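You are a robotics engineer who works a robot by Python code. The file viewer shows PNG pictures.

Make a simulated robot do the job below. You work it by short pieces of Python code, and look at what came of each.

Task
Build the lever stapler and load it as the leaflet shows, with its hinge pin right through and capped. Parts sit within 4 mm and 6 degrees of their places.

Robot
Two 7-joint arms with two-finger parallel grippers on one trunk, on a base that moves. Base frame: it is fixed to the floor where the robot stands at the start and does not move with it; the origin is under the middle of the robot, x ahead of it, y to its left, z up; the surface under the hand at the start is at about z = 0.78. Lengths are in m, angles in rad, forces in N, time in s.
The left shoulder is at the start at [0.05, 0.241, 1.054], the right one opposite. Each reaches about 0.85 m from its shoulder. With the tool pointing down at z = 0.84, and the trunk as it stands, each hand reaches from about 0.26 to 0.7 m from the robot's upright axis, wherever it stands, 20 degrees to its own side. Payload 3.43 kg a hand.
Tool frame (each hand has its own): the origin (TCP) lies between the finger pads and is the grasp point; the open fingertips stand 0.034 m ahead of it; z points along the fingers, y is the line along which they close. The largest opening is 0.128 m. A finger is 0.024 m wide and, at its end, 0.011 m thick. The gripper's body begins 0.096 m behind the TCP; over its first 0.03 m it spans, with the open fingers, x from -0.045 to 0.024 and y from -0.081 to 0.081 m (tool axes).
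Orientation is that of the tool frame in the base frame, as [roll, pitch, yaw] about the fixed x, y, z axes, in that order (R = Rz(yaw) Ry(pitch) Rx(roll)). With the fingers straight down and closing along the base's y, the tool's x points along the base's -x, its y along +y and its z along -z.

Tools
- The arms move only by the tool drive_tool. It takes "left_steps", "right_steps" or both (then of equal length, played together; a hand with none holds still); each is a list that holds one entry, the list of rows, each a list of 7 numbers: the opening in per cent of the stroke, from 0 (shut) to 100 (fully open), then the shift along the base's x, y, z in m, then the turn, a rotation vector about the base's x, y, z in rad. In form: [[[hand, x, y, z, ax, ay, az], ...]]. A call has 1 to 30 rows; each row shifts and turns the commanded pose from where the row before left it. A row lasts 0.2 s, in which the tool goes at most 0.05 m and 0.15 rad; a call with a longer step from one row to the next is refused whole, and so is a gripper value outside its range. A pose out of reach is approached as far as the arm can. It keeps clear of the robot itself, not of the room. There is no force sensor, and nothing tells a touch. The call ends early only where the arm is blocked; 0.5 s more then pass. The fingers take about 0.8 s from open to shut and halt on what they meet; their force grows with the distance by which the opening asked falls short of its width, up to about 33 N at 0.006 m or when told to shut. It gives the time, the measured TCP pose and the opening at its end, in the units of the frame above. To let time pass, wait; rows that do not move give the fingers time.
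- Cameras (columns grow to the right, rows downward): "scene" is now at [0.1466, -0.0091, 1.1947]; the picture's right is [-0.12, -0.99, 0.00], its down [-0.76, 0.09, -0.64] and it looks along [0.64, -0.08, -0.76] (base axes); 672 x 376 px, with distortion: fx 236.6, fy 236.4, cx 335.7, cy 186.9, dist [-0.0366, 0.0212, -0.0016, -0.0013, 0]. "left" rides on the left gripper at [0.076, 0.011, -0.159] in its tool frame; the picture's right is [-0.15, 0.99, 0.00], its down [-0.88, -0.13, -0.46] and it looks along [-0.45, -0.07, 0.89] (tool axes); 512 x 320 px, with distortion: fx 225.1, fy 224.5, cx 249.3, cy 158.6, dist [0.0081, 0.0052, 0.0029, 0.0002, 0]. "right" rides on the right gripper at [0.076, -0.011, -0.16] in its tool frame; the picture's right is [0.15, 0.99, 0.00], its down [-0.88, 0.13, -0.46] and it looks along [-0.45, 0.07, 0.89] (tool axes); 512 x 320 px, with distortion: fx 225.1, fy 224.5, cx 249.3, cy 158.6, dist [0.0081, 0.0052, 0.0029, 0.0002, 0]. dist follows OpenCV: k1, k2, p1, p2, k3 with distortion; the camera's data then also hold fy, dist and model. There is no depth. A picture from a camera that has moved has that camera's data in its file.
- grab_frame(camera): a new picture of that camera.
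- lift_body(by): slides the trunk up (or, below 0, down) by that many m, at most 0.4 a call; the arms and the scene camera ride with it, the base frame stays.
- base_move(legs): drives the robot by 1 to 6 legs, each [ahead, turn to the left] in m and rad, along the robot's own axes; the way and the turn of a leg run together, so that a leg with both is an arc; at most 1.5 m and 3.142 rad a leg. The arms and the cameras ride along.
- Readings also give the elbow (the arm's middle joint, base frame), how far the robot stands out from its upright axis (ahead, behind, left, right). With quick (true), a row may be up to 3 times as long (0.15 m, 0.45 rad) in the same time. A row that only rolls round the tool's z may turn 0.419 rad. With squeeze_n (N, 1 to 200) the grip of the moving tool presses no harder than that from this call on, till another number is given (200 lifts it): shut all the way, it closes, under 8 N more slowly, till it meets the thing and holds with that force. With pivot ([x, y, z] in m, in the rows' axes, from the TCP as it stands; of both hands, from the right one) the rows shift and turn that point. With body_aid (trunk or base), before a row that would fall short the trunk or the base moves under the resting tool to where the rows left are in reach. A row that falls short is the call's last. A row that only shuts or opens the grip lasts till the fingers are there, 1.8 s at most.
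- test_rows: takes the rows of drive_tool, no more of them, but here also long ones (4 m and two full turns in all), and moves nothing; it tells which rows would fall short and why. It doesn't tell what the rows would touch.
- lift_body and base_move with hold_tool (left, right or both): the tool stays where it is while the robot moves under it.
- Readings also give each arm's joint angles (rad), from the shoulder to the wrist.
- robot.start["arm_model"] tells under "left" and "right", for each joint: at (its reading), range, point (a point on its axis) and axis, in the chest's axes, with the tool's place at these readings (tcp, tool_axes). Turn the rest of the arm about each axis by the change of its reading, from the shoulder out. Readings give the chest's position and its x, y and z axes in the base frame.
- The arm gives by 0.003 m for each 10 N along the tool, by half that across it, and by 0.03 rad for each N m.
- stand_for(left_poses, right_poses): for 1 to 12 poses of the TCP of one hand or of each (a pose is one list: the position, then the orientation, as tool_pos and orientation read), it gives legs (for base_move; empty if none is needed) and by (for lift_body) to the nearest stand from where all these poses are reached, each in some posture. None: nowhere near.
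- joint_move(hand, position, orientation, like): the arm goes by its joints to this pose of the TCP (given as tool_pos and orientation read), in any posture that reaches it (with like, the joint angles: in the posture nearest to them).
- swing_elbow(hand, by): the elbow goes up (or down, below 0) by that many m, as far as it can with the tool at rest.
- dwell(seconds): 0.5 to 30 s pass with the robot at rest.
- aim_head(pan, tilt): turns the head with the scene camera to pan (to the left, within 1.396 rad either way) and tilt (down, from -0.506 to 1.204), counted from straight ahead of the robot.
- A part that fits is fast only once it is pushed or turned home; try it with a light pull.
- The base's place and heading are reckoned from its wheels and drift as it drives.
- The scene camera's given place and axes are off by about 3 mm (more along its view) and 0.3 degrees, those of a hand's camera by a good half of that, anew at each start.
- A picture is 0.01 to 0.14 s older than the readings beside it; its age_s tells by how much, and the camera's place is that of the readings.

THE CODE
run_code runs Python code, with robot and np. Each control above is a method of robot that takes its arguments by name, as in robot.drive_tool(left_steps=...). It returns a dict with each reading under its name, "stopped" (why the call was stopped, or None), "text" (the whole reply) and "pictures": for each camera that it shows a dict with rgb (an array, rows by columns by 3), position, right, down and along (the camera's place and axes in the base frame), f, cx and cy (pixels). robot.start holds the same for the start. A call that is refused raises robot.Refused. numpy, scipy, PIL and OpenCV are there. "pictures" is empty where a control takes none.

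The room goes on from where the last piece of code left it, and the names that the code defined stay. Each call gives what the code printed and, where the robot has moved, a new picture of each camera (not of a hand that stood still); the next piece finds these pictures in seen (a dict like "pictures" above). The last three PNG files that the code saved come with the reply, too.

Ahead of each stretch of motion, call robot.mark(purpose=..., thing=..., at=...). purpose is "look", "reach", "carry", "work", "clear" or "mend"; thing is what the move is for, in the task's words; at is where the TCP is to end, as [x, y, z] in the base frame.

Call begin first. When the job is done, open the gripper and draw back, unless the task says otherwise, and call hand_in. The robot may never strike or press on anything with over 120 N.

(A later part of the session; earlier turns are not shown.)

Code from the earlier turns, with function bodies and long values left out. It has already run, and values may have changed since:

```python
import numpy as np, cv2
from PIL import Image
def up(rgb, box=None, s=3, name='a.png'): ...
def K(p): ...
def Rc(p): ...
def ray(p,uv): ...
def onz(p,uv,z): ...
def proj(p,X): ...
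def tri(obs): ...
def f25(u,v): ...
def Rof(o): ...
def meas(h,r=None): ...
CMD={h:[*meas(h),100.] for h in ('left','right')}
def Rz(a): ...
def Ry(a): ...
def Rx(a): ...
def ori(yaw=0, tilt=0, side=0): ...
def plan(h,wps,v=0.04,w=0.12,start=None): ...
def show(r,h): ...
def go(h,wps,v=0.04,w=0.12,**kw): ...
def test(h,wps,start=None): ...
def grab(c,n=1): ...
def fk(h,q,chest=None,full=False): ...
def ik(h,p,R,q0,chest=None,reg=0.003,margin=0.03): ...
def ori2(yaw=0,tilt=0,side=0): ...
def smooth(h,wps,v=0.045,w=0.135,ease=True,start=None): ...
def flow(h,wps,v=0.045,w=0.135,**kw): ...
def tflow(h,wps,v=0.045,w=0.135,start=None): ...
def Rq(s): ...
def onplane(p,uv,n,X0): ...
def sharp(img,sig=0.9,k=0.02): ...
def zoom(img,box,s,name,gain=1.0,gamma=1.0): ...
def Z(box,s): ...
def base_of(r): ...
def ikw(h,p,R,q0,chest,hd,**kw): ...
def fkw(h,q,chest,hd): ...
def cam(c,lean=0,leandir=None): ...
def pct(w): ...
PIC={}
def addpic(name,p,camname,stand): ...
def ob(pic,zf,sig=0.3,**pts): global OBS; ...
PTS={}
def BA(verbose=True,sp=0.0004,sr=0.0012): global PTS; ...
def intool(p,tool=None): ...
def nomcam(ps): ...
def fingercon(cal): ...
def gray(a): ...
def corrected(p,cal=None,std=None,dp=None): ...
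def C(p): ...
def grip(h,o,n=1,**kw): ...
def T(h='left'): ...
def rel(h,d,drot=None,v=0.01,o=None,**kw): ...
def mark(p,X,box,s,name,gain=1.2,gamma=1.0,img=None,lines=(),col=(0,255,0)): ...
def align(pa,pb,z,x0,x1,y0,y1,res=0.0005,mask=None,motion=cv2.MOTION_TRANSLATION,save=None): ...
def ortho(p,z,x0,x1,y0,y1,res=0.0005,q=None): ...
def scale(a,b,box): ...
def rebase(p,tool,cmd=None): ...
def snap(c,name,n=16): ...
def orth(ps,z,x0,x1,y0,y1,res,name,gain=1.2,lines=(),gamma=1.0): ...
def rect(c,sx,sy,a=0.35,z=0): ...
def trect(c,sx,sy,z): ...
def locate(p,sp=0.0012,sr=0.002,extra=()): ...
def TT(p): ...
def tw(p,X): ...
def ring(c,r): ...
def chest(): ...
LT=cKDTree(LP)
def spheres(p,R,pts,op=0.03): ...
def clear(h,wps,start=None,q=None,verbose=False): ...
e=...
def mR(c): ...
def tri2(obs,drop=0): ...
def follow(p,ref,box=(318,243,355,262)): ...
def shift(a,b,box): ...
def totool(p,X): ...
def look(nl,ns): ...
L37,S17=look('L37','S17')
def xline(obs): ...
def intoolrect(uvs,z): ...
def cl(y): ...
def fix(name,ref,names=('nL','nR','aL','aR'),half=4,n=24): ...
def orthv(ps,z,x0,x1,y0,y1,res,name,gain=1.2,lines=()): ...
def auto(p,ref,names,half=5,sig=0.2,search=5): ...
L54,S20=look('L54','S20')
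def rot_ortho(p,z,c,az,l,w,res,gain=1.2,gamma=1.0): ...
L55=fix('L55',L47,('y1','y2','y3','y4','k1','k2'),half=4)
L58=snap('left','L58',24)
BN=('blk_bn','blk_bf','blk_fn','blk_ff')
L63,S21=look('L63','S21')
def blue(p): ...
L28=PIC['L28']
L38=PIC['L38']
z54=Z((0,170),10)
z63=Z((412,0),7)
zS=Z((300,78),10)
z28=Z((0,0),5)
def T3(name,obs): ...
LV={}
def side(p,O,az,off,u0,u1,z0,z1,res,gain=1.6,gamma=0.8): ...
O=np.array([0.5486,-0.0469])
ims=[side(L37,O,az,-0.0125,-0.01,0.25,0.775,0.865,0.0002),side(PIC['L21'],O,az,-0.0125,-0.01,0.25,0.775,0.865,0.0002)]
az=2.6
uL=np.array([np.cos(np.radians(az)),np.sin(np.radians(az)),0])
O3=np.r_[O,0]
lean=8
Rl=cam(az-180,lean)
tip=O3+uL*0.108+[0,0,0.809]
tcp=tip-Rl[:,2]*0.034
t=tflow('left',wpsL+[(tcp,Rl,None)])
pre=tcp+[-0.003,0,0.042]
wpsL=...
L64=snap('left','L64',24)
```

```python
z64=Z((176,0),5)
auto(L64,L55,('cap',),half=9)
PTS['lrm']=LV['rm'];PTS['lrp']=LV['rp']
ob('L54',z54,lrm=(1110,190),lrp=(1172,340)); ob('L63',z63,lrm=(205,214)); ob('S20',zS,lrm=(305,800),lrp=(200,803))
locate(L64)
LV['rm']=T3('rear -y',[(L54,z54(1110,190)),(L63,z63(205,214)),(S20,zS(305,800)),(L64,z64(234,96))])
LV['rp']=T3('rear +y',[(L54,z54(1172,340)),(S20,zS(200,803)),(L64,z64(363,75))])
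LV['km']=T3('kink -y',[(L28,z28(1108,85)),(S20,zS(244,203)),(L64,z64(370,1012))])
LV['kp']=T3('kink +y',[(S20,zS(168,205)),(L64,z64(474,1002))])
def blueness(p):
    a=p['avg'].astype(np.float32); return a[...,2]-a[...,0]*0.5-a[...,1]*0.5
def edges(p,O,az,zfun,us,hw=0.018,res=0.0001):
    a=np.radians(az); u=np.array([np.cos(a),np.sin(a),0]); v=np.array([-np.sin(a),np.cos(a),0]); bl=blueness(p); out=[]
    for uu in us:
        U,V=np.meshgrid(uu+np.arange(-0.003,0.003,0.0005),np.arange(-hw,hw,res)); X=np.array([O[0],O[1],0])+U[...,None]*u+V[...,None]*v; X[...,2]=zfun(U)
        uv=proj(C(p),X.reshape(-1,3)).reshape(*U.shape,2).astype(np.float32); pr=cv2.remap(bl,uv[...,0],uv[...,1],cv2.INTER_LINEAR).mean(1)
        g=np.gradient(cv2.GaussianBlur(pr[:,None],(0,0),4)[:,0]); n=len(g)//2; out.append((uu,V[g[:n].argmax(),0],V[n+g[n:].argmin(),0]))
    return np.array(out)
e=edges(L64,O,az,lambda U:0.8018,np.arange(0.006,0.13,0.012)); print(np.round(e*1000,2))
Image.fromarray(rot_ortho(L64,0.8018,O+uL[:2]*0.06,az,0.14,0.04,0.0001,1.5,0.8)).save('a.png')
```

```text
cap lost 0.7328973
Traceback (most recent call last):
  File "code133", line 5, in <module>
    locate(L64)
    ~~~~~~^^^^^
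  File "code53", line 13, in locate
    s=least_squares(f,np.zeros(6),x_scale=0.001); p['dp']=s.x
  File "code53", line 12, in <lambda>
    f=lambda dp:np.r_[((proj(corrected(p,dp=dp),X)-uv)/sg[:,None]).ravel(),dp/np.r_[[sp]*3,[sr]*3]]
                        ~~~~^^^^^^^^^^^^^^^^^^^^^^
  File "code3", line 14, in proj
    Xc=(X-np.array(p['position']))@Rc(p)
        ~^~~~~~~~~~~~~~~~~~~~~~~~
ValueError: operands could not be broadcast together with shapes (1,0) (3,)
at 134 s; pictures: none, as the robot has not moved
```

```python
PTS['lhm']=LV['hm'];PTS['lhp']=LV['hp']
ob('L64',z64,lrm=(234,96),lrp=(363,75),lhm=(280,305),lhp=(376,294)); 
locate(L64)
LV['rm']=T3('rear -y',[(L54,z54(1110,190)),(L63,z63(205,214)),(S20,zS(305,800)),(L64,z64(234,96))])
LV['rp']=T3('rear +y',[(L54,z54(1172,340)),(S20,zS(200,803)),(L64,z64(363,75))])
LV['km']=T3('kink -y',[(L28,z28(1108,85)),(S20,zS(244,203)),(L64,z64(370,1012))])
LV['kp']=T3('kink +y',[(S20,zS(168,205)),(L64,z64(474,1002))])
def blueness(p):
    a=p['avg'].astype(np.float32); return a[...,2]-a[...,0]*0.5-a[...,1]*0.5
def edges(p,O,az,zfun,us,hw=0.018,res=0.0001):
    a=np.radians(az); u=np.array([np.cos(a),np.sin(a),0]); v=np.array([-np.sin(a),np.cos(a),0]); bl=blueness(p); out=[]
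    for uu in us:
        U,V=np.meshgrid(uu+np.arange(-0.003,0.003,0.0005),np.arange(-hw,hw,res)); X=np.array([O[0],O[1],0])+U[...,None]*u+V[...,None]*v; X[...,2]=zfun(U)
        uv=proj(C(p),X.reshape(-1,3)).reshape(*U.shape,2).astype(np.float32); pr=cv2.remap(bl,uv[...,0],uv[...,1],cv2.INTER_LINEAR).mean(1)
        g=np.gradient(cv2.GaussianBlur(pr[:,None],(0,0),4)[:,0]); n=len(g)//2; out.append((uu,V[g[:n].argmax(),0],V[n+g[n:].argmin(),0]))
    return np.array(out)
e=edges(L64,O,az,lambda U:0.8018,np.arange(0.006,0.13,0.012)); print(np.round(e*1000,2))
Image.fromarray(rot_ortho(L64,0.8018,O+uL[:2]*0.06,az,0.14,0.04,0.0001,1.5,0.8)).save('a.png')
```

```text
L64 dp [-0.94 -0.78 -0.28] [-0.    0.01  0.02] res [[0.54, 0.17], [-0.42, -0.3], [-0.09, 0.04], [-0.1, 0.04]]
  true TCP [ 0.6617 -0.0419  0.8836] cmd [ 0.6582 -0.0418  0.8847] t2 [ 0.6609 -0.0399  0.8837]
rear -y [548.9 -59.3 800.9] [[-0.44, 0.46], [0.83, -0.17], [0.35, 0.53], [0.33, -0.07]]
rear +y [548.4 -34.3 802. ] [[-0.68, 0.46], [0.03, 0.42], [-0.18, 0.02]]
kink -y [727.5 -49.7 848.1] [[0.4, 0.31], [0.25, -0.1], [0.8, -0.45]]
kink +y [727.9 -29.  847.7] [[0.0, -0.0], [0.01, -0.0]]
[[  6.  -13.5  12.3]
 [ 18.  -13.6  12.3]
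 [ 30.  -13.6  12.4]
 [ 42.  -13.7  12.2]
 [ 54.  -13.5  12.1]
 [ 66.  -13.6   9.9]
 [ 78.  -13.8  10.1]
 [ 90.  -14.    9.8]
 [102.  -14.2  10. ]
 [114.  -14.5   9.9]
 [126.  -15.2  10.1]]
at 134 s; pictures: a.png
```

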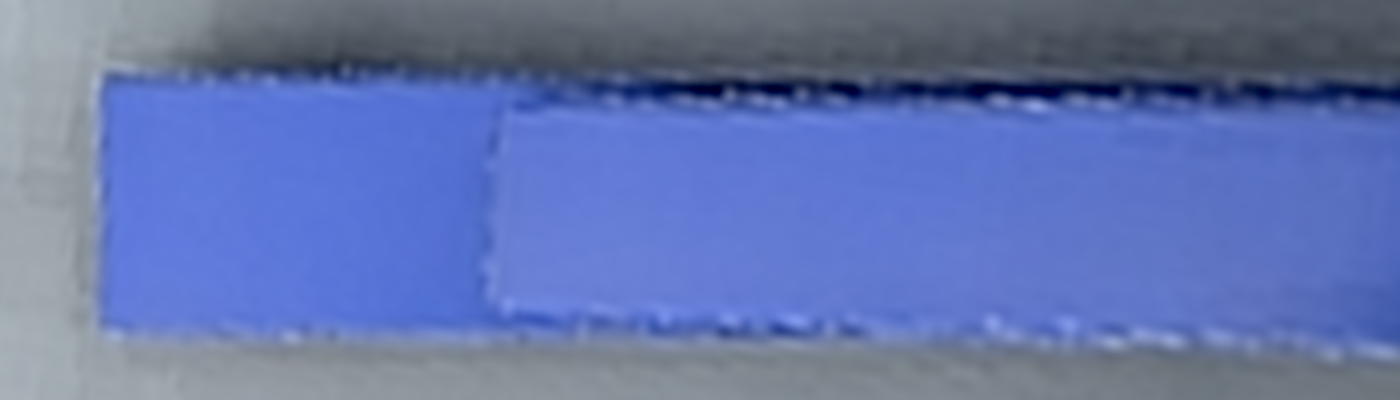

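```python
O=np.array([0.54865,-0.0474]); O3=np.r_[O,0]; az=2.57; uL=np.array([np.cos(np.radians(az)),np.sin(np.radians(az)),0])
go('left',[([0.6592,-0.0424,0.856],None,pct(0.034),0.028),([0.6594,-0.0425,0.8447],None,None,0.011)])
L65=snap('left','L65',24)
mark(L65,list(LV.values()),(176,0,336,210),5,'a.png',1.4,0.85)
```

```text
left t 135.4 pos [ 0.6602 -0.0414  0.843 ] err(mm) [ 0.8  1.1 -1.7] rot err(deg) [ 0.21 -0.2  -0.13] open 0.0368 stopped None
  joints [1.651, 0.742, -1.646, 1.107, -1.395, 1.655, -2.135] elbow [0.5057, 0.1904, 1.0731] chest [0.0194, -0.0056, 1.0544]
at 135 s; pictures: scene, left, a.png
```

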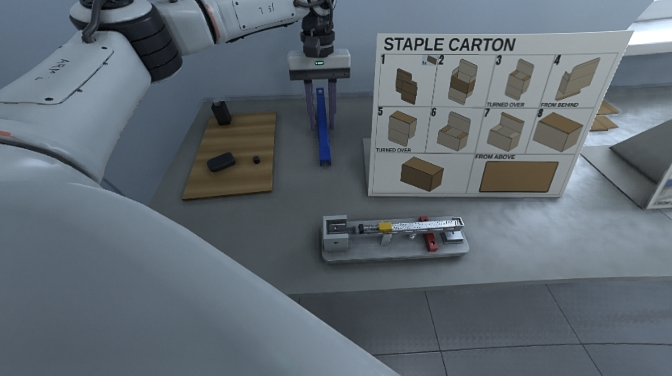

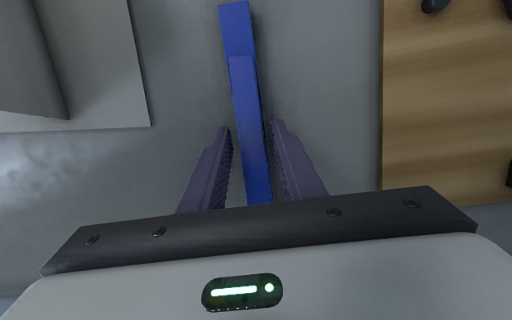

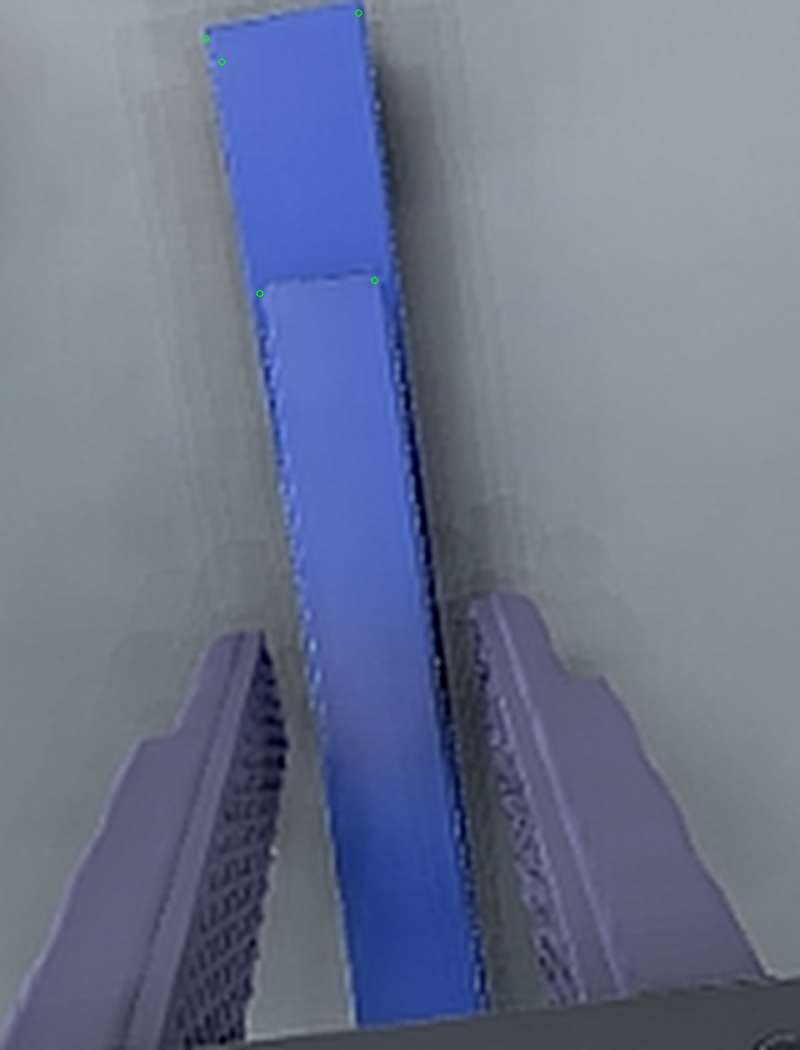

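```python
vL=np.array([-uL[1],uL[0],0])
def LP(u,v,z): return O3+uL*u+vL*v+[0,0,z]
PTS['lrm']=LP(0,-0.0127,0.8018); PTS['lrp']=LP(0,0.0127,0.8018)
PTS['lhm']=onz(C(L64),z64(280,305),0.8025); PTS['lhp']=onz(C(L64),z64(376,294),0.8025)
PTS['fpc']=onz(C(L64),(163.3,120.5),0.783); 
ob('L65',z64,lrm=(207,29),lrp=(364,3),lhm=(265,285),lhp=(379,271)); auto(L65,L64,('fpc',),half=7); locate(L65)
print(totool(L65,[LP(0,0,0.8018),LP(0.112,0,0.825),LP(0.179,0,0.848)]))
```

```text
L65 dp [ 1.23 -1.    0.47] [-0.01 -0.01  0.1 ] res [[-0.09, 0.22], [-0.38, -0.16], [0.14, -0.14], [0.34, 0.08], [-0.01, 0.05]]
  true TCP [ 0.6612 -0.043   0.844 ] cmd [ 0.6594 -0.0425  0.8447] t2 [ 0.6611 -0.0416  0.8439]
[[ 0.1058  0.0006  0.0572]
 [-0.002   0.0006  0.0189]
 [-0.0652  0.0006 -0.0131]]
at 135 s; pictures: none, as the robot has not moved
```

```python
grip('left',0,squeeze_n=200)
L66=snap('left','L66',24); auto(L66,L65,('fpc',),half=7); locate(L66)
mark(L66,[PTS[k] for k in('lrm','lrp','lhm','lhp')],(176,0,336,210),5,'a.png',1.4,0.85)
# lever model in tool frame
def lever_pts():
    P=[]
    for u in np.arange(0,0.236,0.01):
        for v in(-0.013,0.013):
            P+= [LP(u,v,0.80),LP(u,v,min(0.848,0.802+max(0,u-0.039)*0.327))]
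            if u<0.03 or u>0.2: P+=[LP(u,v,0.78)]
    P+=[LP(0.21,0,0.862)]
    return np.array(P)
LVt=totool(L66,lever_pts())
Rp=cam(-269.45,lean)
rear_t=totool(L66,LP(0,0,0.8018))[0]
goal=np.array([0.3456,-0.0472,0.849])-Rp@rear_t; print('goal',goal)
hov=goal+[0,-0.002,0.040]
wq=[(CMD['left'][0]+[-0.004,0.006,0.035],None,None),([0.62,0.0,0.915],cam(-180,lean),None),([0.50,0.02,0.94],cam(-195,lean),None),([0.40,-0.03,0.945],cam(-232,lean),None),([0.352,-0.125,0.94],cam(-264,lean),None),(hov,Rp,None)]
for p,R,o,_ in smooth('left',wq,v=0.04,w=0.12):
    W=LVt@R.T+p; near=W[(W[:,0]<0.385)&(W[:,0]>0.305)&(W[:,1]<-0.02)]
    print(np.round(p,3),'leaflet',round(LT.query(W)[0].min(),3),'low',round(W[:,2].min(),3),'low over stapler',round(near[:,2].min(),3) if len(near) else None)
clear('left',wq)
t=tflow('left',wq+[(goal,None,None)],v=0.04,w=0.12); print(t['text'])
```

```text
left t 136.1 pos [ 0.6602 -0.0414  0.8429] err(mm) [ 0.8  1.1 -1.8] rot err(deg) [ 0.21 -0.2  -0.13] open 0.0215 stopped None
  joints [1.651, 0.742, -1.646, 1.108, -1.395, 1.655, -2.135] elbow [0.5057, 0.1904, 1.0731] chest [0.0195, -0.0056, 1.0544]
L66 dp [ 1.27 -0.84  0.61] [-0.02 -0.01  0.02] res [[-0.02, 0.04]]
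  true TCP [ 0.6612 -0.0428  0.8441] cmd [ 0.6594 -0.0425  0.8447] t2 [ 0.6611 -0.0415  0.8438]
goal [ 0.3464 -0.1599  0.8911]
[ 0.658 -0.04   0.868] leaflet 0.099 low 0.803 low over stapler None
[ 0.644 -0.022  0.898] leaflet 0.105 low 0.834 low over stapler None
[0.619 0.001 0.916] leaflet 0.125 low 0.851 low over stapler None
[0.583 0.01  0.927] leaflet 0.14 low 0.862 low over stapler None
[0.545 0.016 0.934] leaflet 0.142 low 0.87 low over stapler None
[0.507 0.02  0.939] leaflet 0.132 low 0.875 low over stapler None
[0.48  0.018 0.941] leaflet 0.111 low 0.877 low over stapler None
[0.459 0.012 0.943] leaflet 0.087 low 0.878 low over stapler None
[0.44  0.003 0.944] leaflet 0.066 low 0.879 low over stapler None
[ 0.424 -0.008  0.944] leaflet 0.043 low 0.88 low over stapler None
[ 0.409 -0.021  0.945] leaflet 0.033 low 0.881 low over stapler None
[ 0.396 -0.034  0.945] leaflet 0.033 low 0.881 low over stapler 0.901
[ 0.384 -0.048  0.945] leaflet 0.047 low 0.88 low over stapler 0.901
[ 0.374 -0.066  0.944] leaflet 0.065 low 0.88 low over stapler 0.9
[ 0.364 -0.087  0.943] leaflet 0.083 low 0.878 low over stapler 0.879
[ 0.356 -0.111  0.941] leaflet 0.099 low 0.877 low over stapler 0.877
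[ 0.349 -0.143  0.936] leaflet 0.112 low 0.872 low over stapler 0.872
[ 0.346 -0.162  0.931] leaflet 0.115 low 0.867 low over stapler 0.867
leaflet clearance (0.055235657187539776, 'body', 2) lowest (np.float64(0.9481515707006396), 'body', 0) q end [ 1.81  0.33 -1.47  1.82 -1.24  1.8  -2.58] elbow [0.4821 0.0709 1.1266]
19 rows
every row is in reach
every row is in reach
at 136 s; pictures: scene, left, a.png
```

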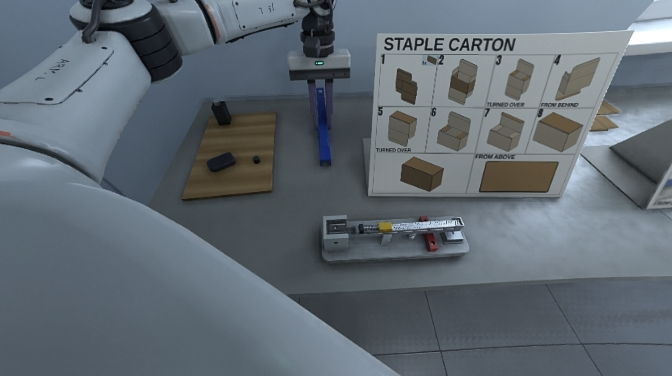

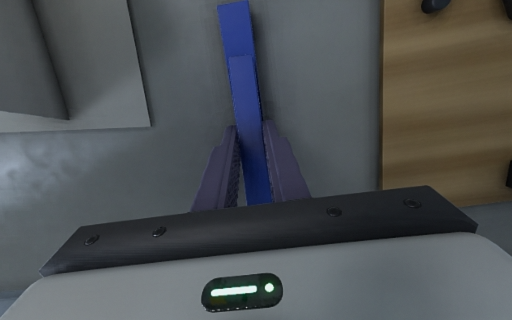

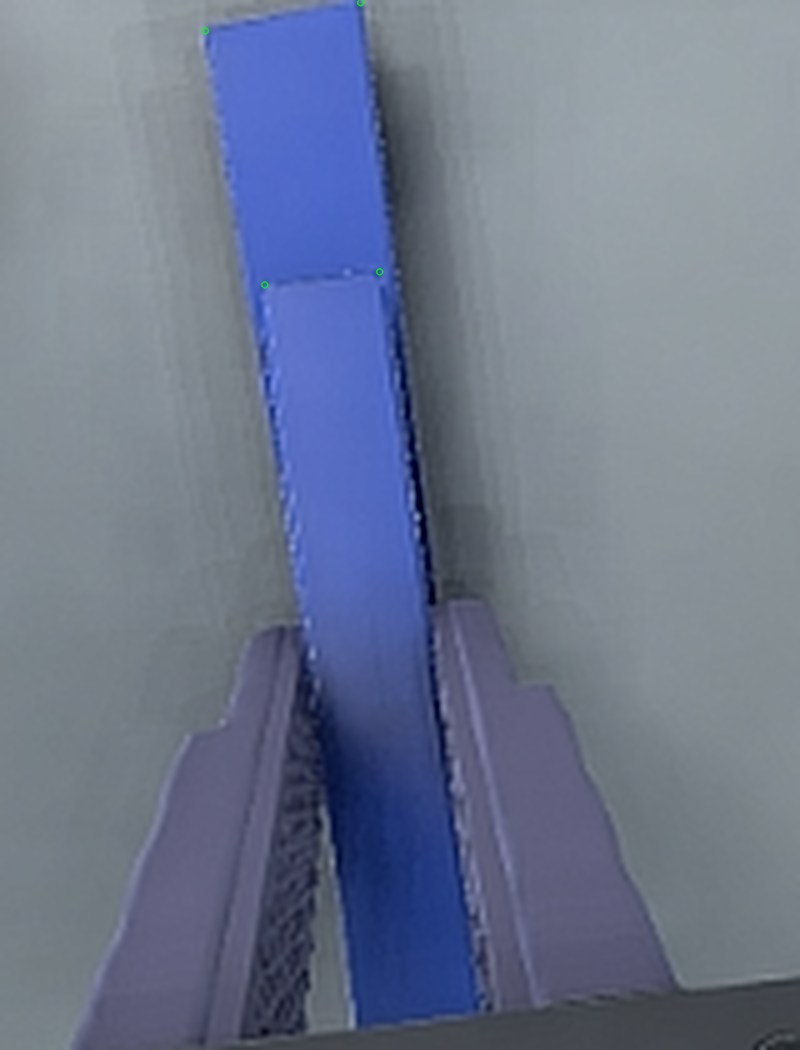

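```python
wq=[(CMD['left'][0]+[-0.003,0.004,0.035],None,None),([0.62,0.0,0.915],cam(-179,lean),None),([0.49,0.03,0.94],cam(-195,lean),None),([0.385,-0.015,0.945],cam(-232,lean),None),([0.35,-0.12,0.94],cam(-264,lean),None),(hov,Rp,None)]
print(min(LT.query(LVt@R.T+p)[0].min() for p,R,o,_ in smooth('left',wq,v=0.04,w=0.12)))
t=tflow('left',wq,v=0.04,w=0.12); assert 'every row' in t['text']
robot.mark(purpose='carry',thing='lever',at=[float(v) for v in goal])
flow('left',wq,v=0.04,w=0.12)
L67,S22=look('L67','S22')
mark(L67,[PTS[k] for k in BN]+list(tw(L67,totool(L66,[PTS[k] for k in('lrm','lrp','lhm','lhp')]))),(176,0,336,210),5,'a.png',1.4,0.85)
zoom(S22['sh'],(305,150,495,275),7,'b.png',1.4,0.9)
```

```text
0.05142109478858353
18 rows
every row is in reach
left t 140.2 pos [ 0.3481 -0.1631  0.929 ] err(mm) [ 1.7 -1.2 -2.1] rot err(deg) [0.13 0.21 0.12] open 0.0216 stopped None
  joints [1.808, 0.332, -1.492, 1.815, -1.237, 1.784, -2.592] elbow [0.482, 0.0725, 1.1325] chest [0.0203, -0.0055, 1.0567]
at 140 s; pictures: scene, left, a.png, b.png
```

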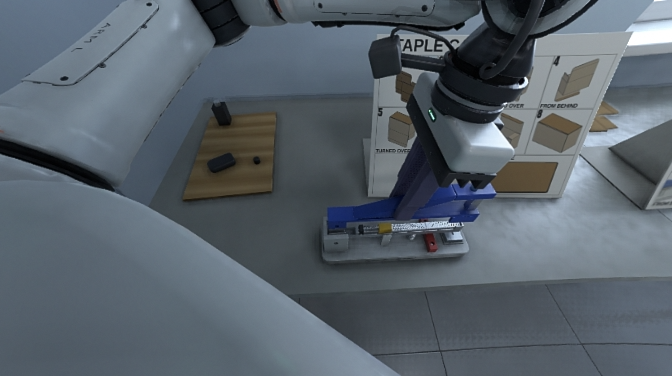

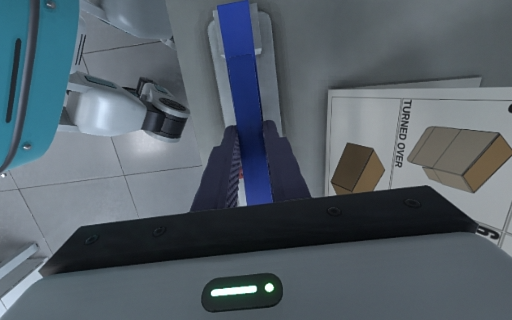

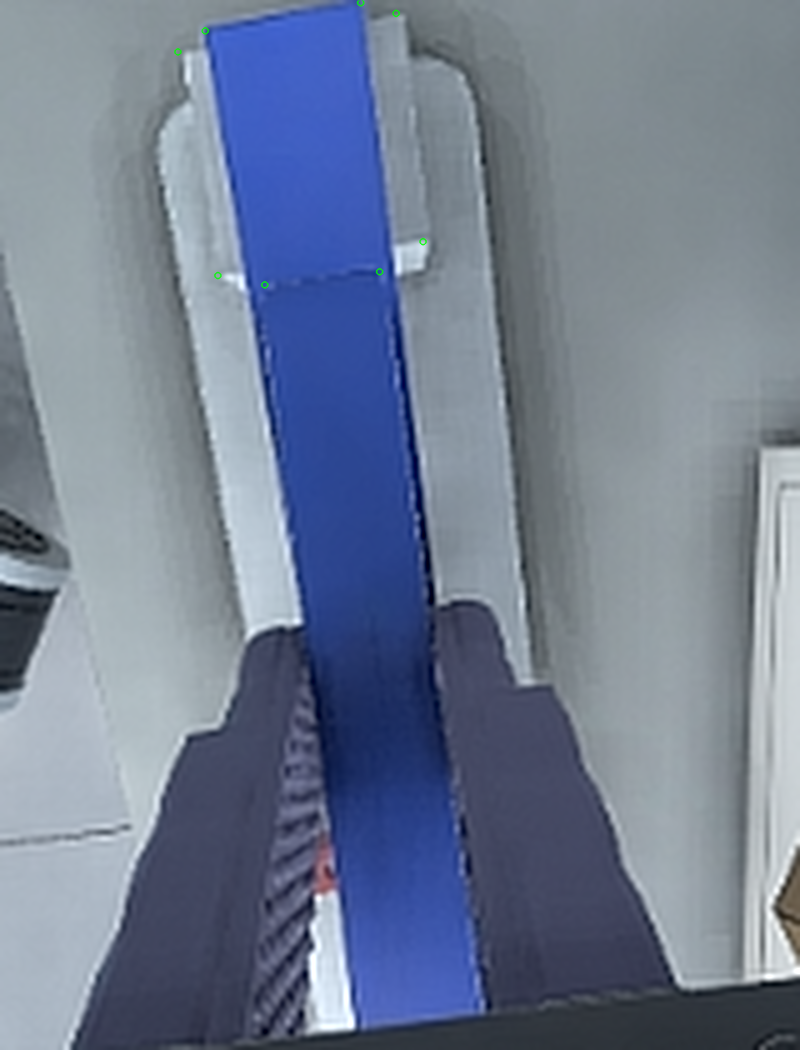

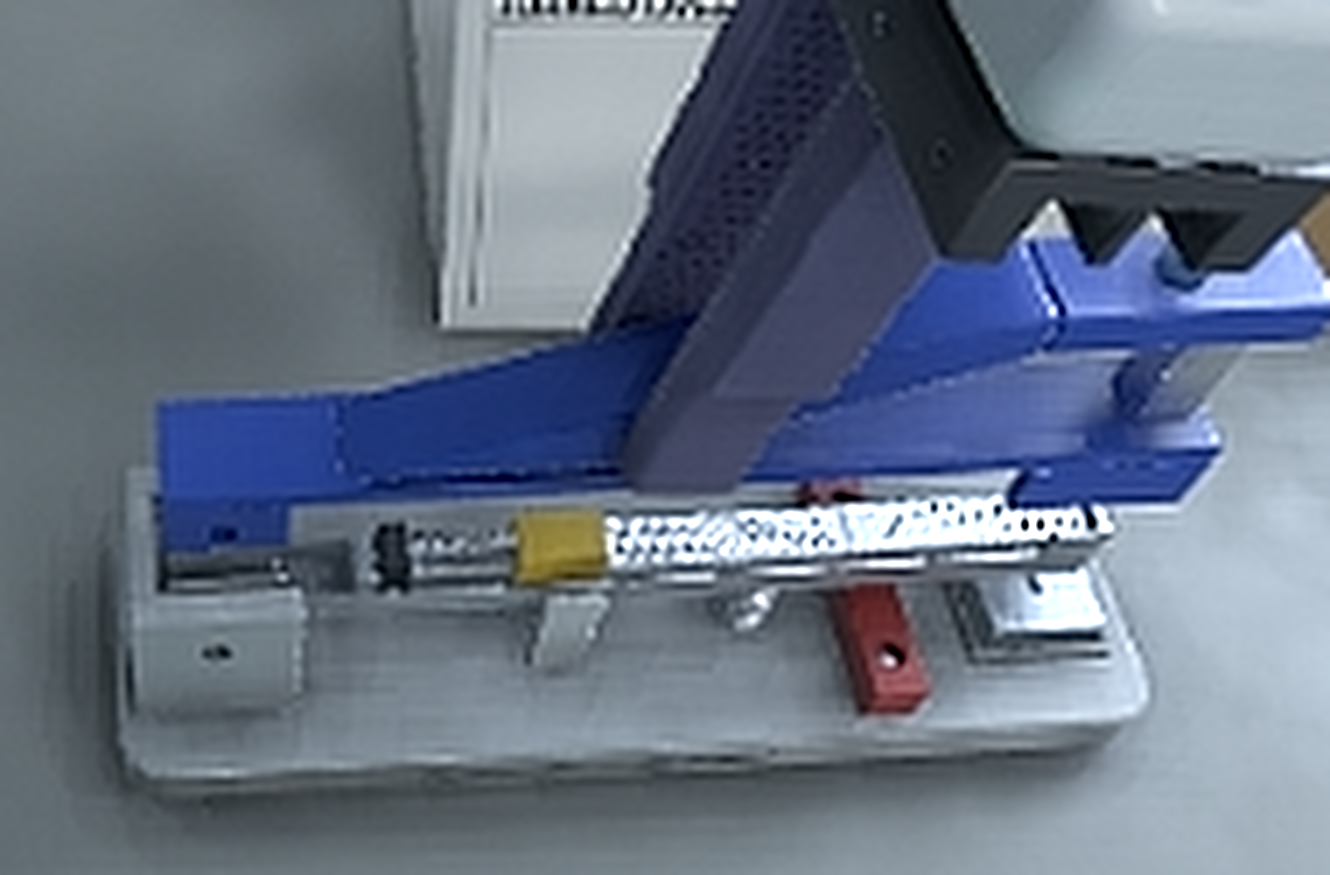

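```python
zoom(L67['sh'],(200,0,280,70),14,'a.png',1.3)
zoom(L67['sh'],(315,75,345,105),14,'c.png',1.1)
print(proj(C(L67),PTS['lfc']))
ims=[side(S22,[0.3456,-0.04],-89.45,-0.0127,-0.01,0.26,0.80,0.95,0.0002,1.4,0.9)]
Image.fromarray(np.vstack(ims)).save('b.png')
```

```text
[[326.3503  89.1907]]
at 140 s; pictures: a.png, c.png, b.png
```

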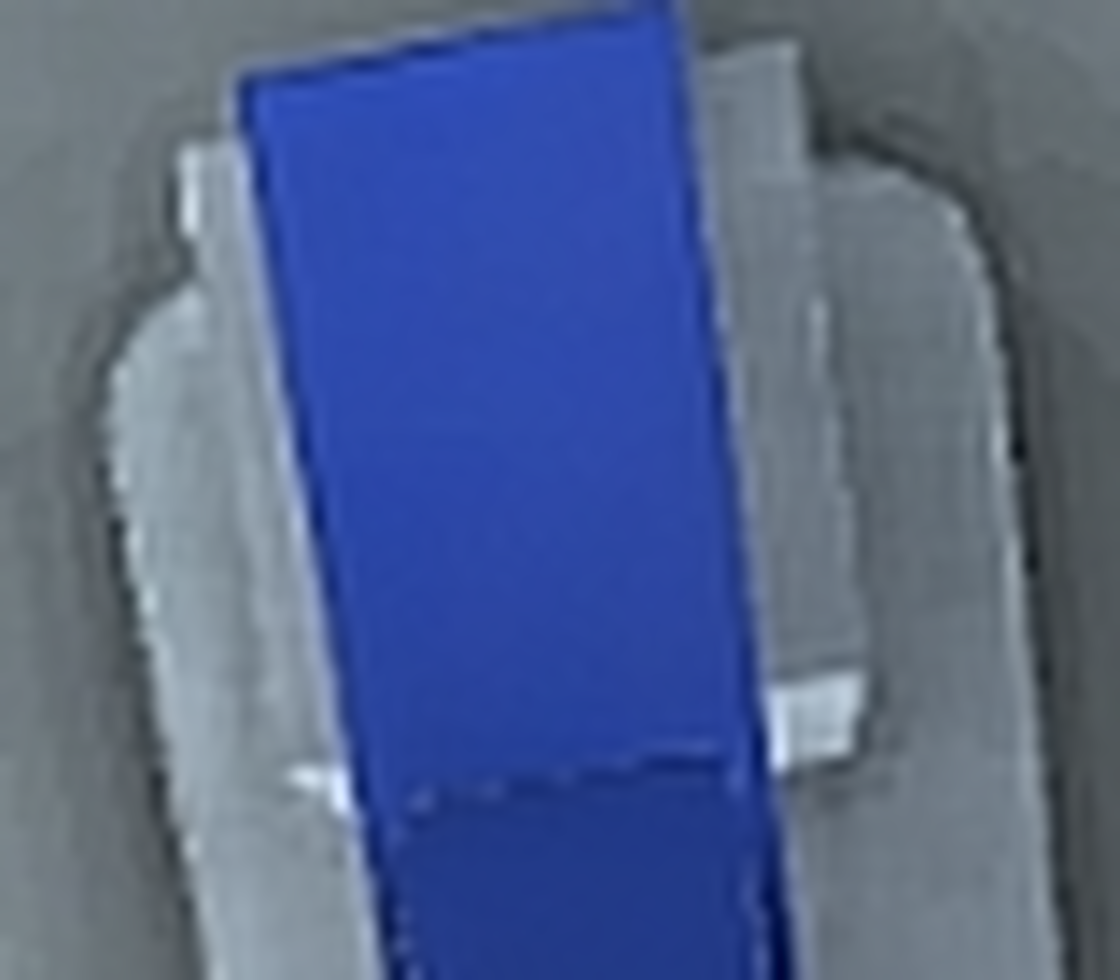

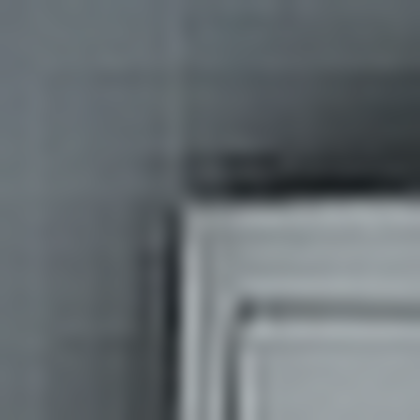

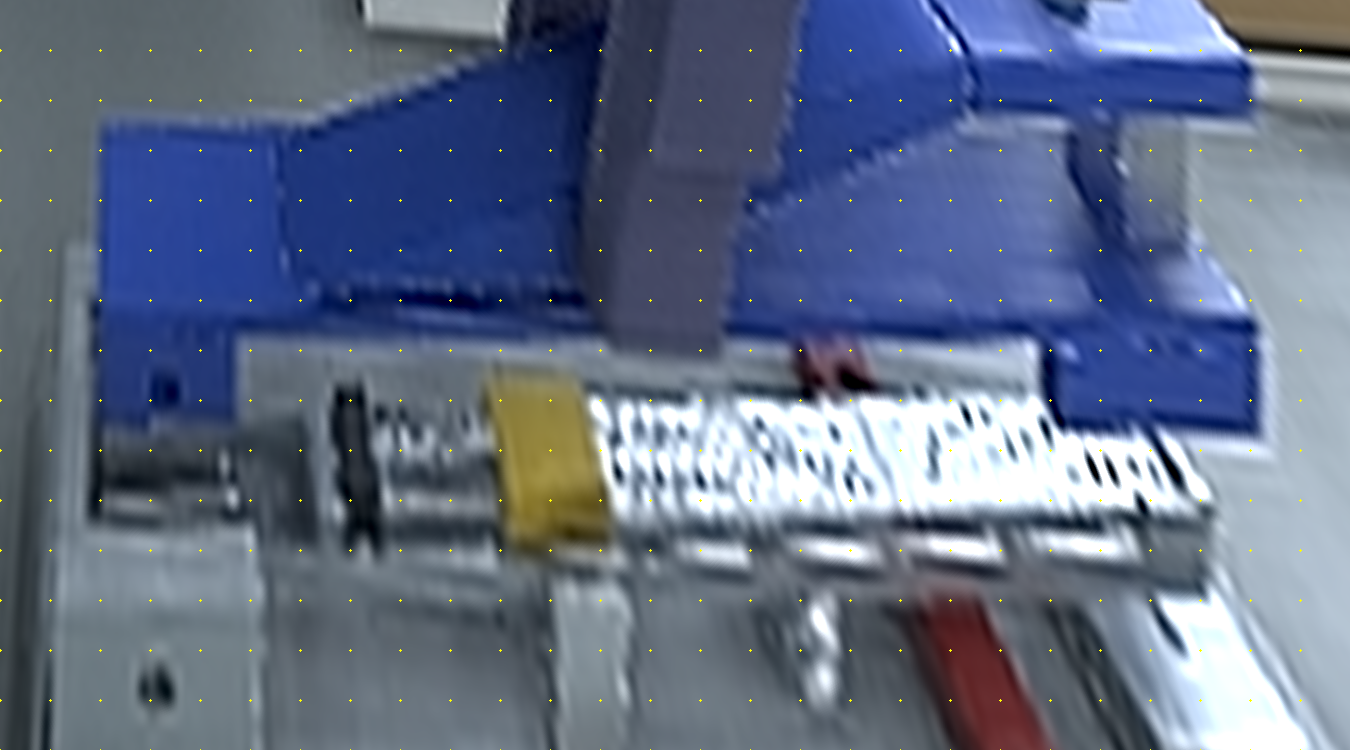

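```python
ob('L67',Z((200,0),14),blk_bn=(180,148),blk_bf=(799,39),blk_fn=(288,772),blk_ff=(866,673)); ob('L67',Z((315,75),14),lfc=(180,203))
locate(L67)
# lever in the tool frame
zf=Z((200,0),14)
n_t=TT(L66)[1].T@np.array([0,0,1.]); X0=totool(L66,LP(0,0,0.8018))[0]
r1=onplane(T(),zf(237,75),n_t,X0); r2=onplane(T(),zf(678,-2),n_t,X0); print(r1,r2,np.linalg.norm(r1-r2))
def levaxis(p):
    # edges of bar and handle in the tool frame
    t,R=TT(p); return None
LM=totool(L66,[LP(0,0,0.8018),LP(0.014,0,0.7862),LP(0.232,0,0.8018),LP(0.232,0,0.78),LP(0,0,0.78)])
print(LM); print(tw(L67,LM)); print(tw(L67,[r1,r2]))
Or=tw(L67,LM)[0]; 
e=edges(L67,Or[:2],-89.45,lambda U:Or[2],np.arange(0.006,0.06,0.01)); print(np.round(e*1000,2))
e=edges(L67,Or[:2],-89.45,lambda U:Or[2]+(U-0.039)*0.327,np.array([0.08,0.09,0.1,0.14,0.15,0.16])); print(np.round(e*1000,2))
e=edges(L65,O,az,lambda U:0.8018,np.arange(0.006,0.06,0.01)); print(np.round(e*1000,2))
e=edges(L65,O,az,lambda U:0.8018+(U-0.039)*0.327,np.array([0.08,0.09,0.1,0.14,0.15,0.16])); print(np.round(e*1000,2))
```

```text
L67 dp [-1.3  0.2  0.1] [-0.01  0.02  0.  ] res [[0.1, -0.18], [-0.48, -0.12], [0.29, -0.05], [0.05, 0.25], [-0.02, 0.15]]
  true TCP [ 0.3468 -0.1629  0.9291] cmd [ 0.3464 -0.1619  0.9311] t2 [ 0.3479 -0.1629  0.9278]
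[ 0.1063 -0.0124  0.0574] [0.1062 0.0133 0.0574] 0.025693576877690718
[[ 0.1058  0.0003  0.0573]
 [ 0.0898  0.0003  0.0709]
 [-0.124   0.0005  0.0255]
 [-0.127   0.0005  0.0471]
 [ 0.1028  0.0003  0.0789]]
[[ 0.3458 -0.0501  0.8872]
 [ 0.3459 -0.0641  0.8715]
 [ 0.3483 -0.2821  0.8865]
 [ 0.3482 -0.282   0.8647]
 [ 0.3457 -0.05    0.8654]]
[[ 0.3331 -0.0497  0.8873]
 [ 0.3588 -0.0496  0.8871]]
[[  6.  -12.8  12.9]
 [ 16.  -12.9  12.9]
 [ 26.  -12.9  12.9]
 [ 36.  -13.1  12.7]
 [ 46.  -12.8  13. ]
 [ 56.  -12.6  12.5]]
[[ 80.  -11.5  11.3]
 [ 90.  -11.   11. ]
 [100.  -10.8  10.3]
 [140.  -11.3  11. ]
 [150.  -11.1  11.3]
 [160.  -11.1  11.3]]
[[  6.  -13.2  12.6]
 [ 16.  -13.3  12.6]
 [ 26.  -13.2  12.6]
 [ 36.  -13.4  12.5]
 [ 46.  -13.   12.7]
 [ 56.  -13.1  10.5]]
[[ 80.  -11.8  10.4]
 [ 90.  -11.7  10.4]
 [100.  -11.7  10.4]
 [140.  -11.5  10.7]
 [150.  -11.7  11.5]
 [160.  -11.8  10.6]]
at 140 s; pictures: none, as the robot has not moved
```

```python
go('left',[(CMD['left'][0]+[-0.0005,0.0015,-0.010],None,None,0.011),(CMD['left'][0]+[-0.0006,0.0018,-0.0168],None,None,0.007)])
L68,S23=look('L68','S23')
mark(L68,[PTS[k] for k in BN],(200,0,280,70),14,'a.png',1.3)
auto(L68,L67,('lfc',),half=7); 
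Image.fromarray(side(S23,[0.3456,-0.04],-89.45,-0.0127,-0.01,0.26,0.80,0.92,0.0002,1.4,0.9)).save('b.png')
```

```text
left t 141.1 pos [ 0.3478 -0.1599  0.9106] err(mm) [ 2.   0.2 -3.7] rot err(deg) [0.13 0.21 0.18] open 0.0216 stopped None
  joints [1.778, 0.344, -1.511, 1.843, -1.269, 1.759, -2.583] elbow [0.4844, 0.0744, 1.1208] chest [0.0203, -0.0056, 1.0567]
at 141 s; pictures: scene, left, a.png, b.png
```

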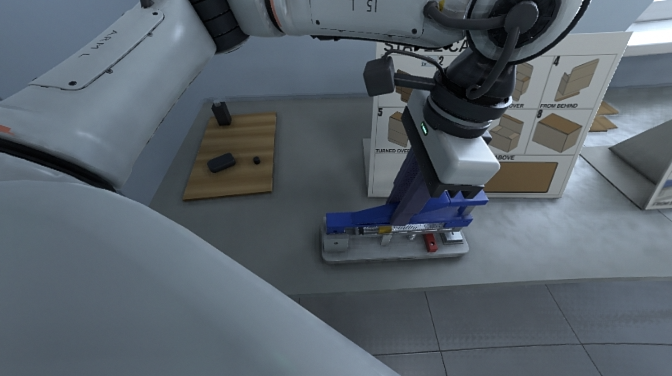

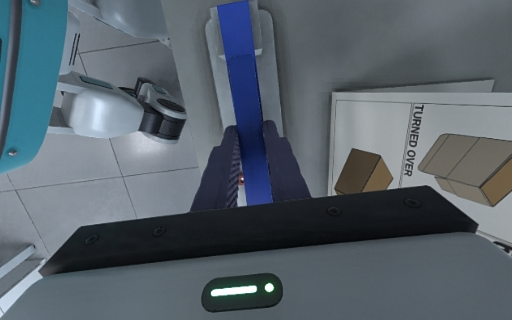

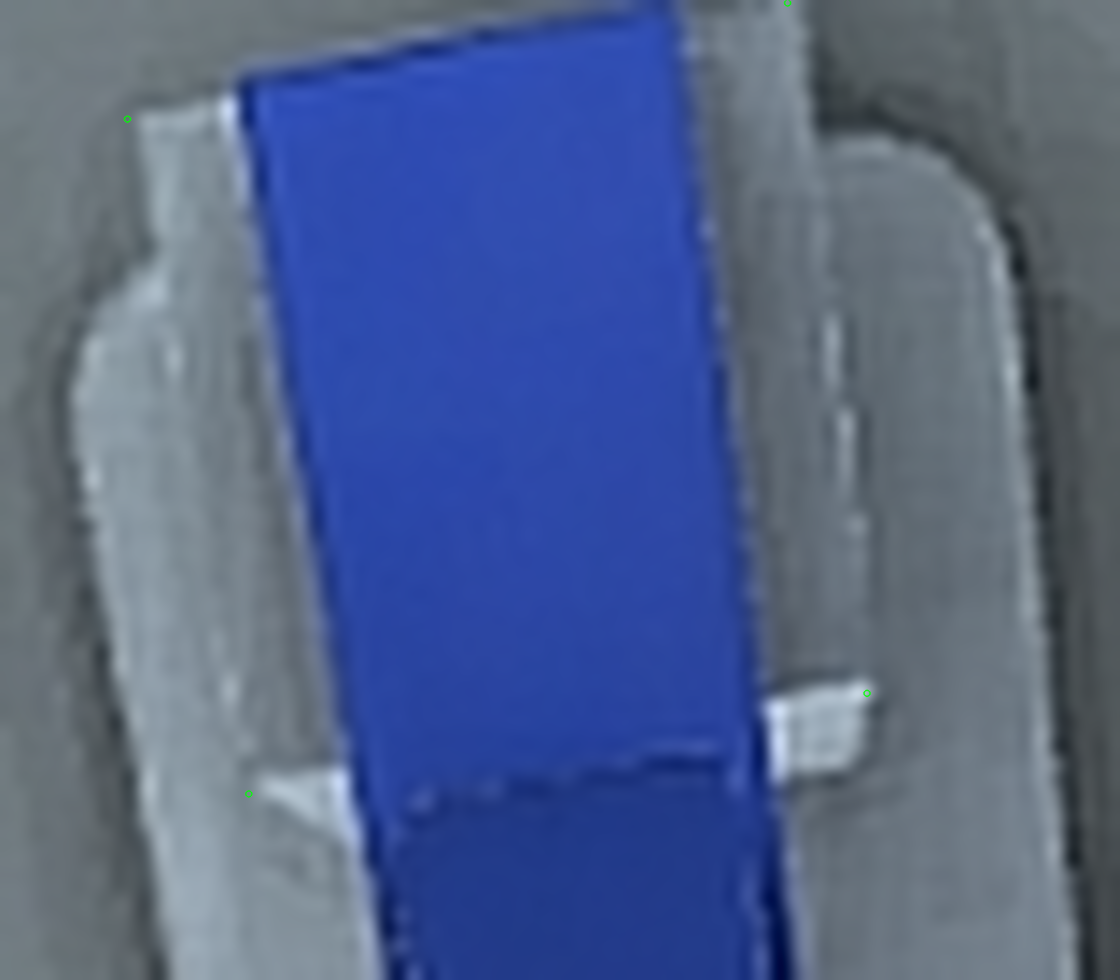

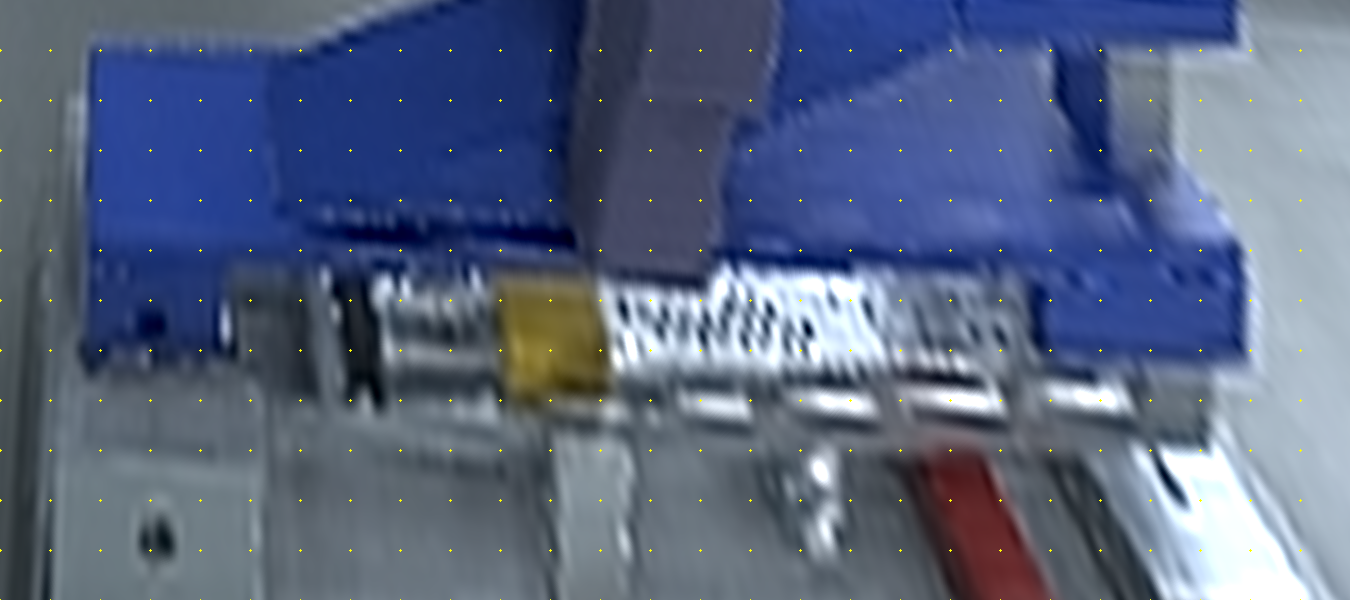

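```python
ob('L68',Z((200,0),14),blk_bn=(137,117),blk_fn=(248,783),blk_ff=(872,681)); ob('L68',Z((200,0),14),sig=0.6,blk_bf=(800,-2))
locate(L68)
print(tw(L68,LM)); print(tw(L68,[r1,r2]))
Or=tw(L68,LM)[0]
orthv([L58,L67,L68],0.8463,0.317,0.374,-0.095,-0.035,0.0001,'a.png',1.3,[tw(L68,np.array([r1,r2,r2+LM[2]-LM[0],r1+LM[2]-LM[0],r1]))[:,:2]])
im=np.array(Image.open('a.png')); h=im.shape[0]//3; Image.fromarray(np.hstack([im[i*h:(i+1)*h] for i in range(3)])).save('a.png')
```

```text
L68 dp [-0.5  -0.61  1.05] [-0.02  0.04 -0.08] res [[-0.06, 0.17], [-0.22, -0.38], [0.52, 0.11], [-0.05, 0.14], [-0.6, -0.24]]
  true TCP [ 0.3473 -0.1605  0.9116] cmd [ 0.3458 -0.1601  0.9143] t2 [ 0.3488 -0.1603  0.9116]
[[ 0.3463 -0.0477  0.8699]
 [ 0.3463 -0.0616  0.8542]
 [ 0.3488 -0.2797  0.8689]
 [ 0.3486 -0.2796  0.8471]
 [ 0.3461 -0.0476  0.8481]]
[[ 0.3336 -0.0473  0.8699]
 [ 0.3593 -0.0471  0.8698]]
at 141 s; pictures: a.png
```

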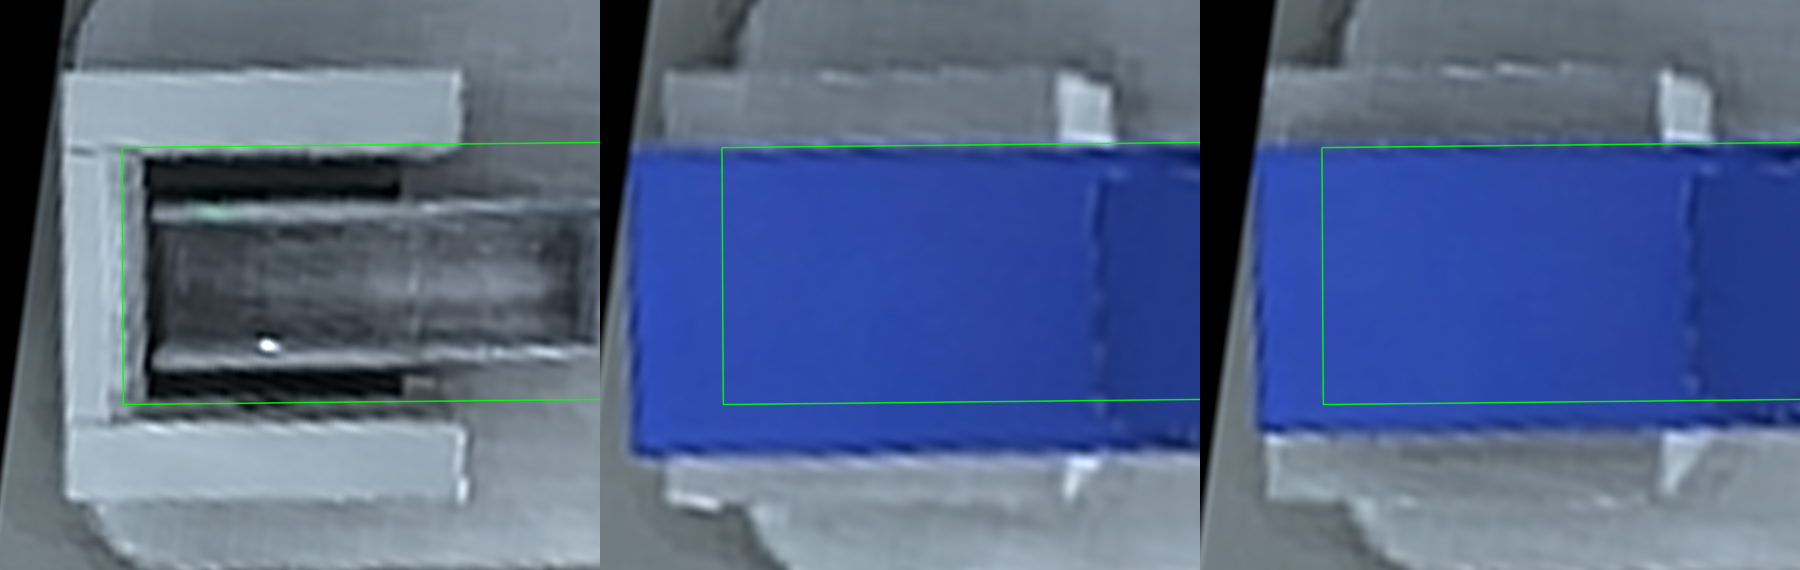

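```python
go('left',[(CMD['left'][0]+[-0.0007,-0.0001,0],None,None,0.003),(CMD['left'][0]+[-0.0007,-0.0001,-0.003],None,None,0.003)])
L69=snap('left','L69',24); auto(L69,L68,('lfc','blk_fn','blk_ff'),half=5); locate(L69)
print(tw(L69,LM))
def blockview(Ls):
    L=Ls[-1]; orthv(Ls,0.8463,0.317,0.374,-0.095,-0.035,0.0001,'a.png',1.3,[tw(L,np.array([r1,r2,r2+LM[2]-LM[0],r1+LM[2]-LM[0],r1]))[:,:2]])
    im=np.array(Image.open('a.png')); h=im.shape[0]//len(Ls); Image.fromarray(np.hstack([im[i*h:(i+1)*h] for i in range(len(Ls))])).save('a.png')
blockview([L58,L69])
```

```text
left t 141.7 pos [ 0.3462 -0.1599  0.9096] err(mm) [ 1.1  0.3 -1.7] rot err(deg) [0.25 0.15 0.23] open 0.0216 stopped None
  joints [1.777, 0.34, -1.513, 1.845, -1.271, 1.759, -2.58] elbow [0.4863, 0.0713, 1.118] chest [0.0203, -0.0056, 1.0568]
L69 dp [ 0.47 -0.04 -1.53] [ 0.02 -0.    0.06] res [[-0.01, -0.12], [0.13, 0.03], [-0.11, 0.04]]
  true TCP [ 0.3463 -0.1601  0.9085] cmd [ 0.3451 -0.1602  0.9113] t2 [ 0.3469 -0.1607  0.9108]
[[ 0.3451 -0.0472  0.8669]
 [ 0.3452 -0.0612  0.8512]
 [ 0.348  -0.2792  0.8657]
 [ 0.348  -0.2791  0.8439]
 [ 0.345  -0.0471  0.8451]]
at 142 s; pictures: scene, a.png
```

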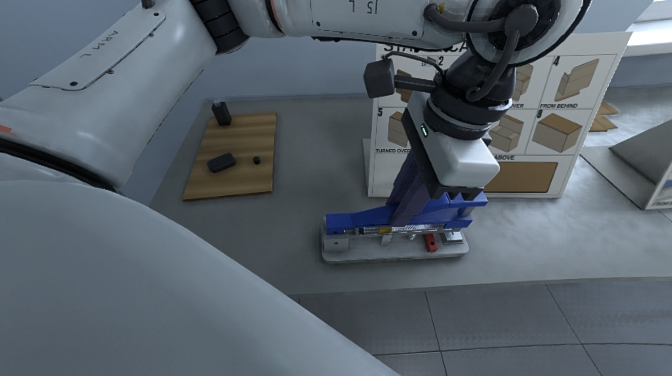

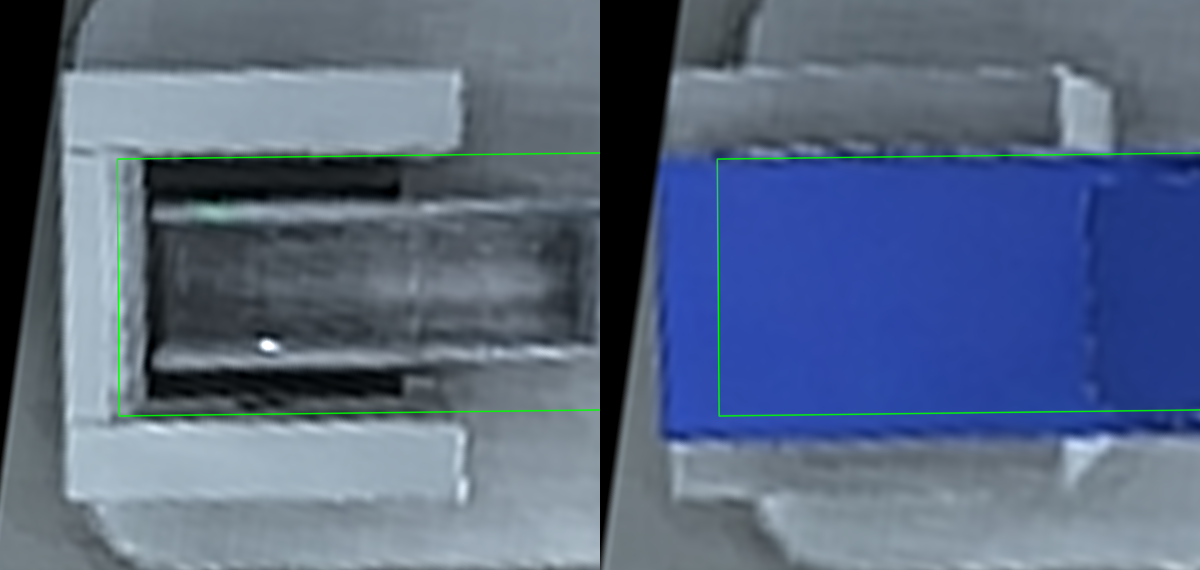

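```python
rel('left',[0,-0.0001,-0.009],v=0.004)
L70,S24=look('L70','S24'); auto(L70,L69,('lfc','blk_fn','blk_ff'),half=5); locate(L70)
print(tw(L70,LM)); blockview([L58,L70])
Image.fromarray(np.vstack([side(S,[0.3456,-0.04],-89.45,-0.0127,-0.01,0.26,0.80,0.90,0.0002,1.4,0.9) for S in (S23,S24)])).save('b.png')
```

```text
left t 142.7 pos [ 0.3469 -0.1598  0.9018] err(mm) [ 1.8  0.5 -0.5] rot err(deg) [0.53 0.21 0.24] open 0.0215 stopped None
  joints [1.763, 0.34, -1.525, 1.847, -1.286, 1.751, -2.58] elbow [0.4868, 0.0737, 1.1105] chest [0.0203, -0.0056, 1.0567]
L70 dp [ 1.36  0.27 -1.19] [-0.01 -0.01  0.03] res [[-0.02, -0.01], [0.17, 0.12], [-0.12, -0.14]]
  true TCP [ 0.3475 -0.1598  0.9005] cmd [ 0.3451 -0.1603  0.9023] t2 [ 0.3484 -0.1606  0.9024]
[[ 0.3463 -0.0468  0.8591]
 [ 0.3464 -0.0607  0.8434]
 [ 0.3494 -0.2788  0.8573]
 [ 0.3493 -0.2786  0.8355]
 [ 0.3462 -0.0466  0.8373]]
at 143 s; pictures: scene, left, a.png, b.png
```

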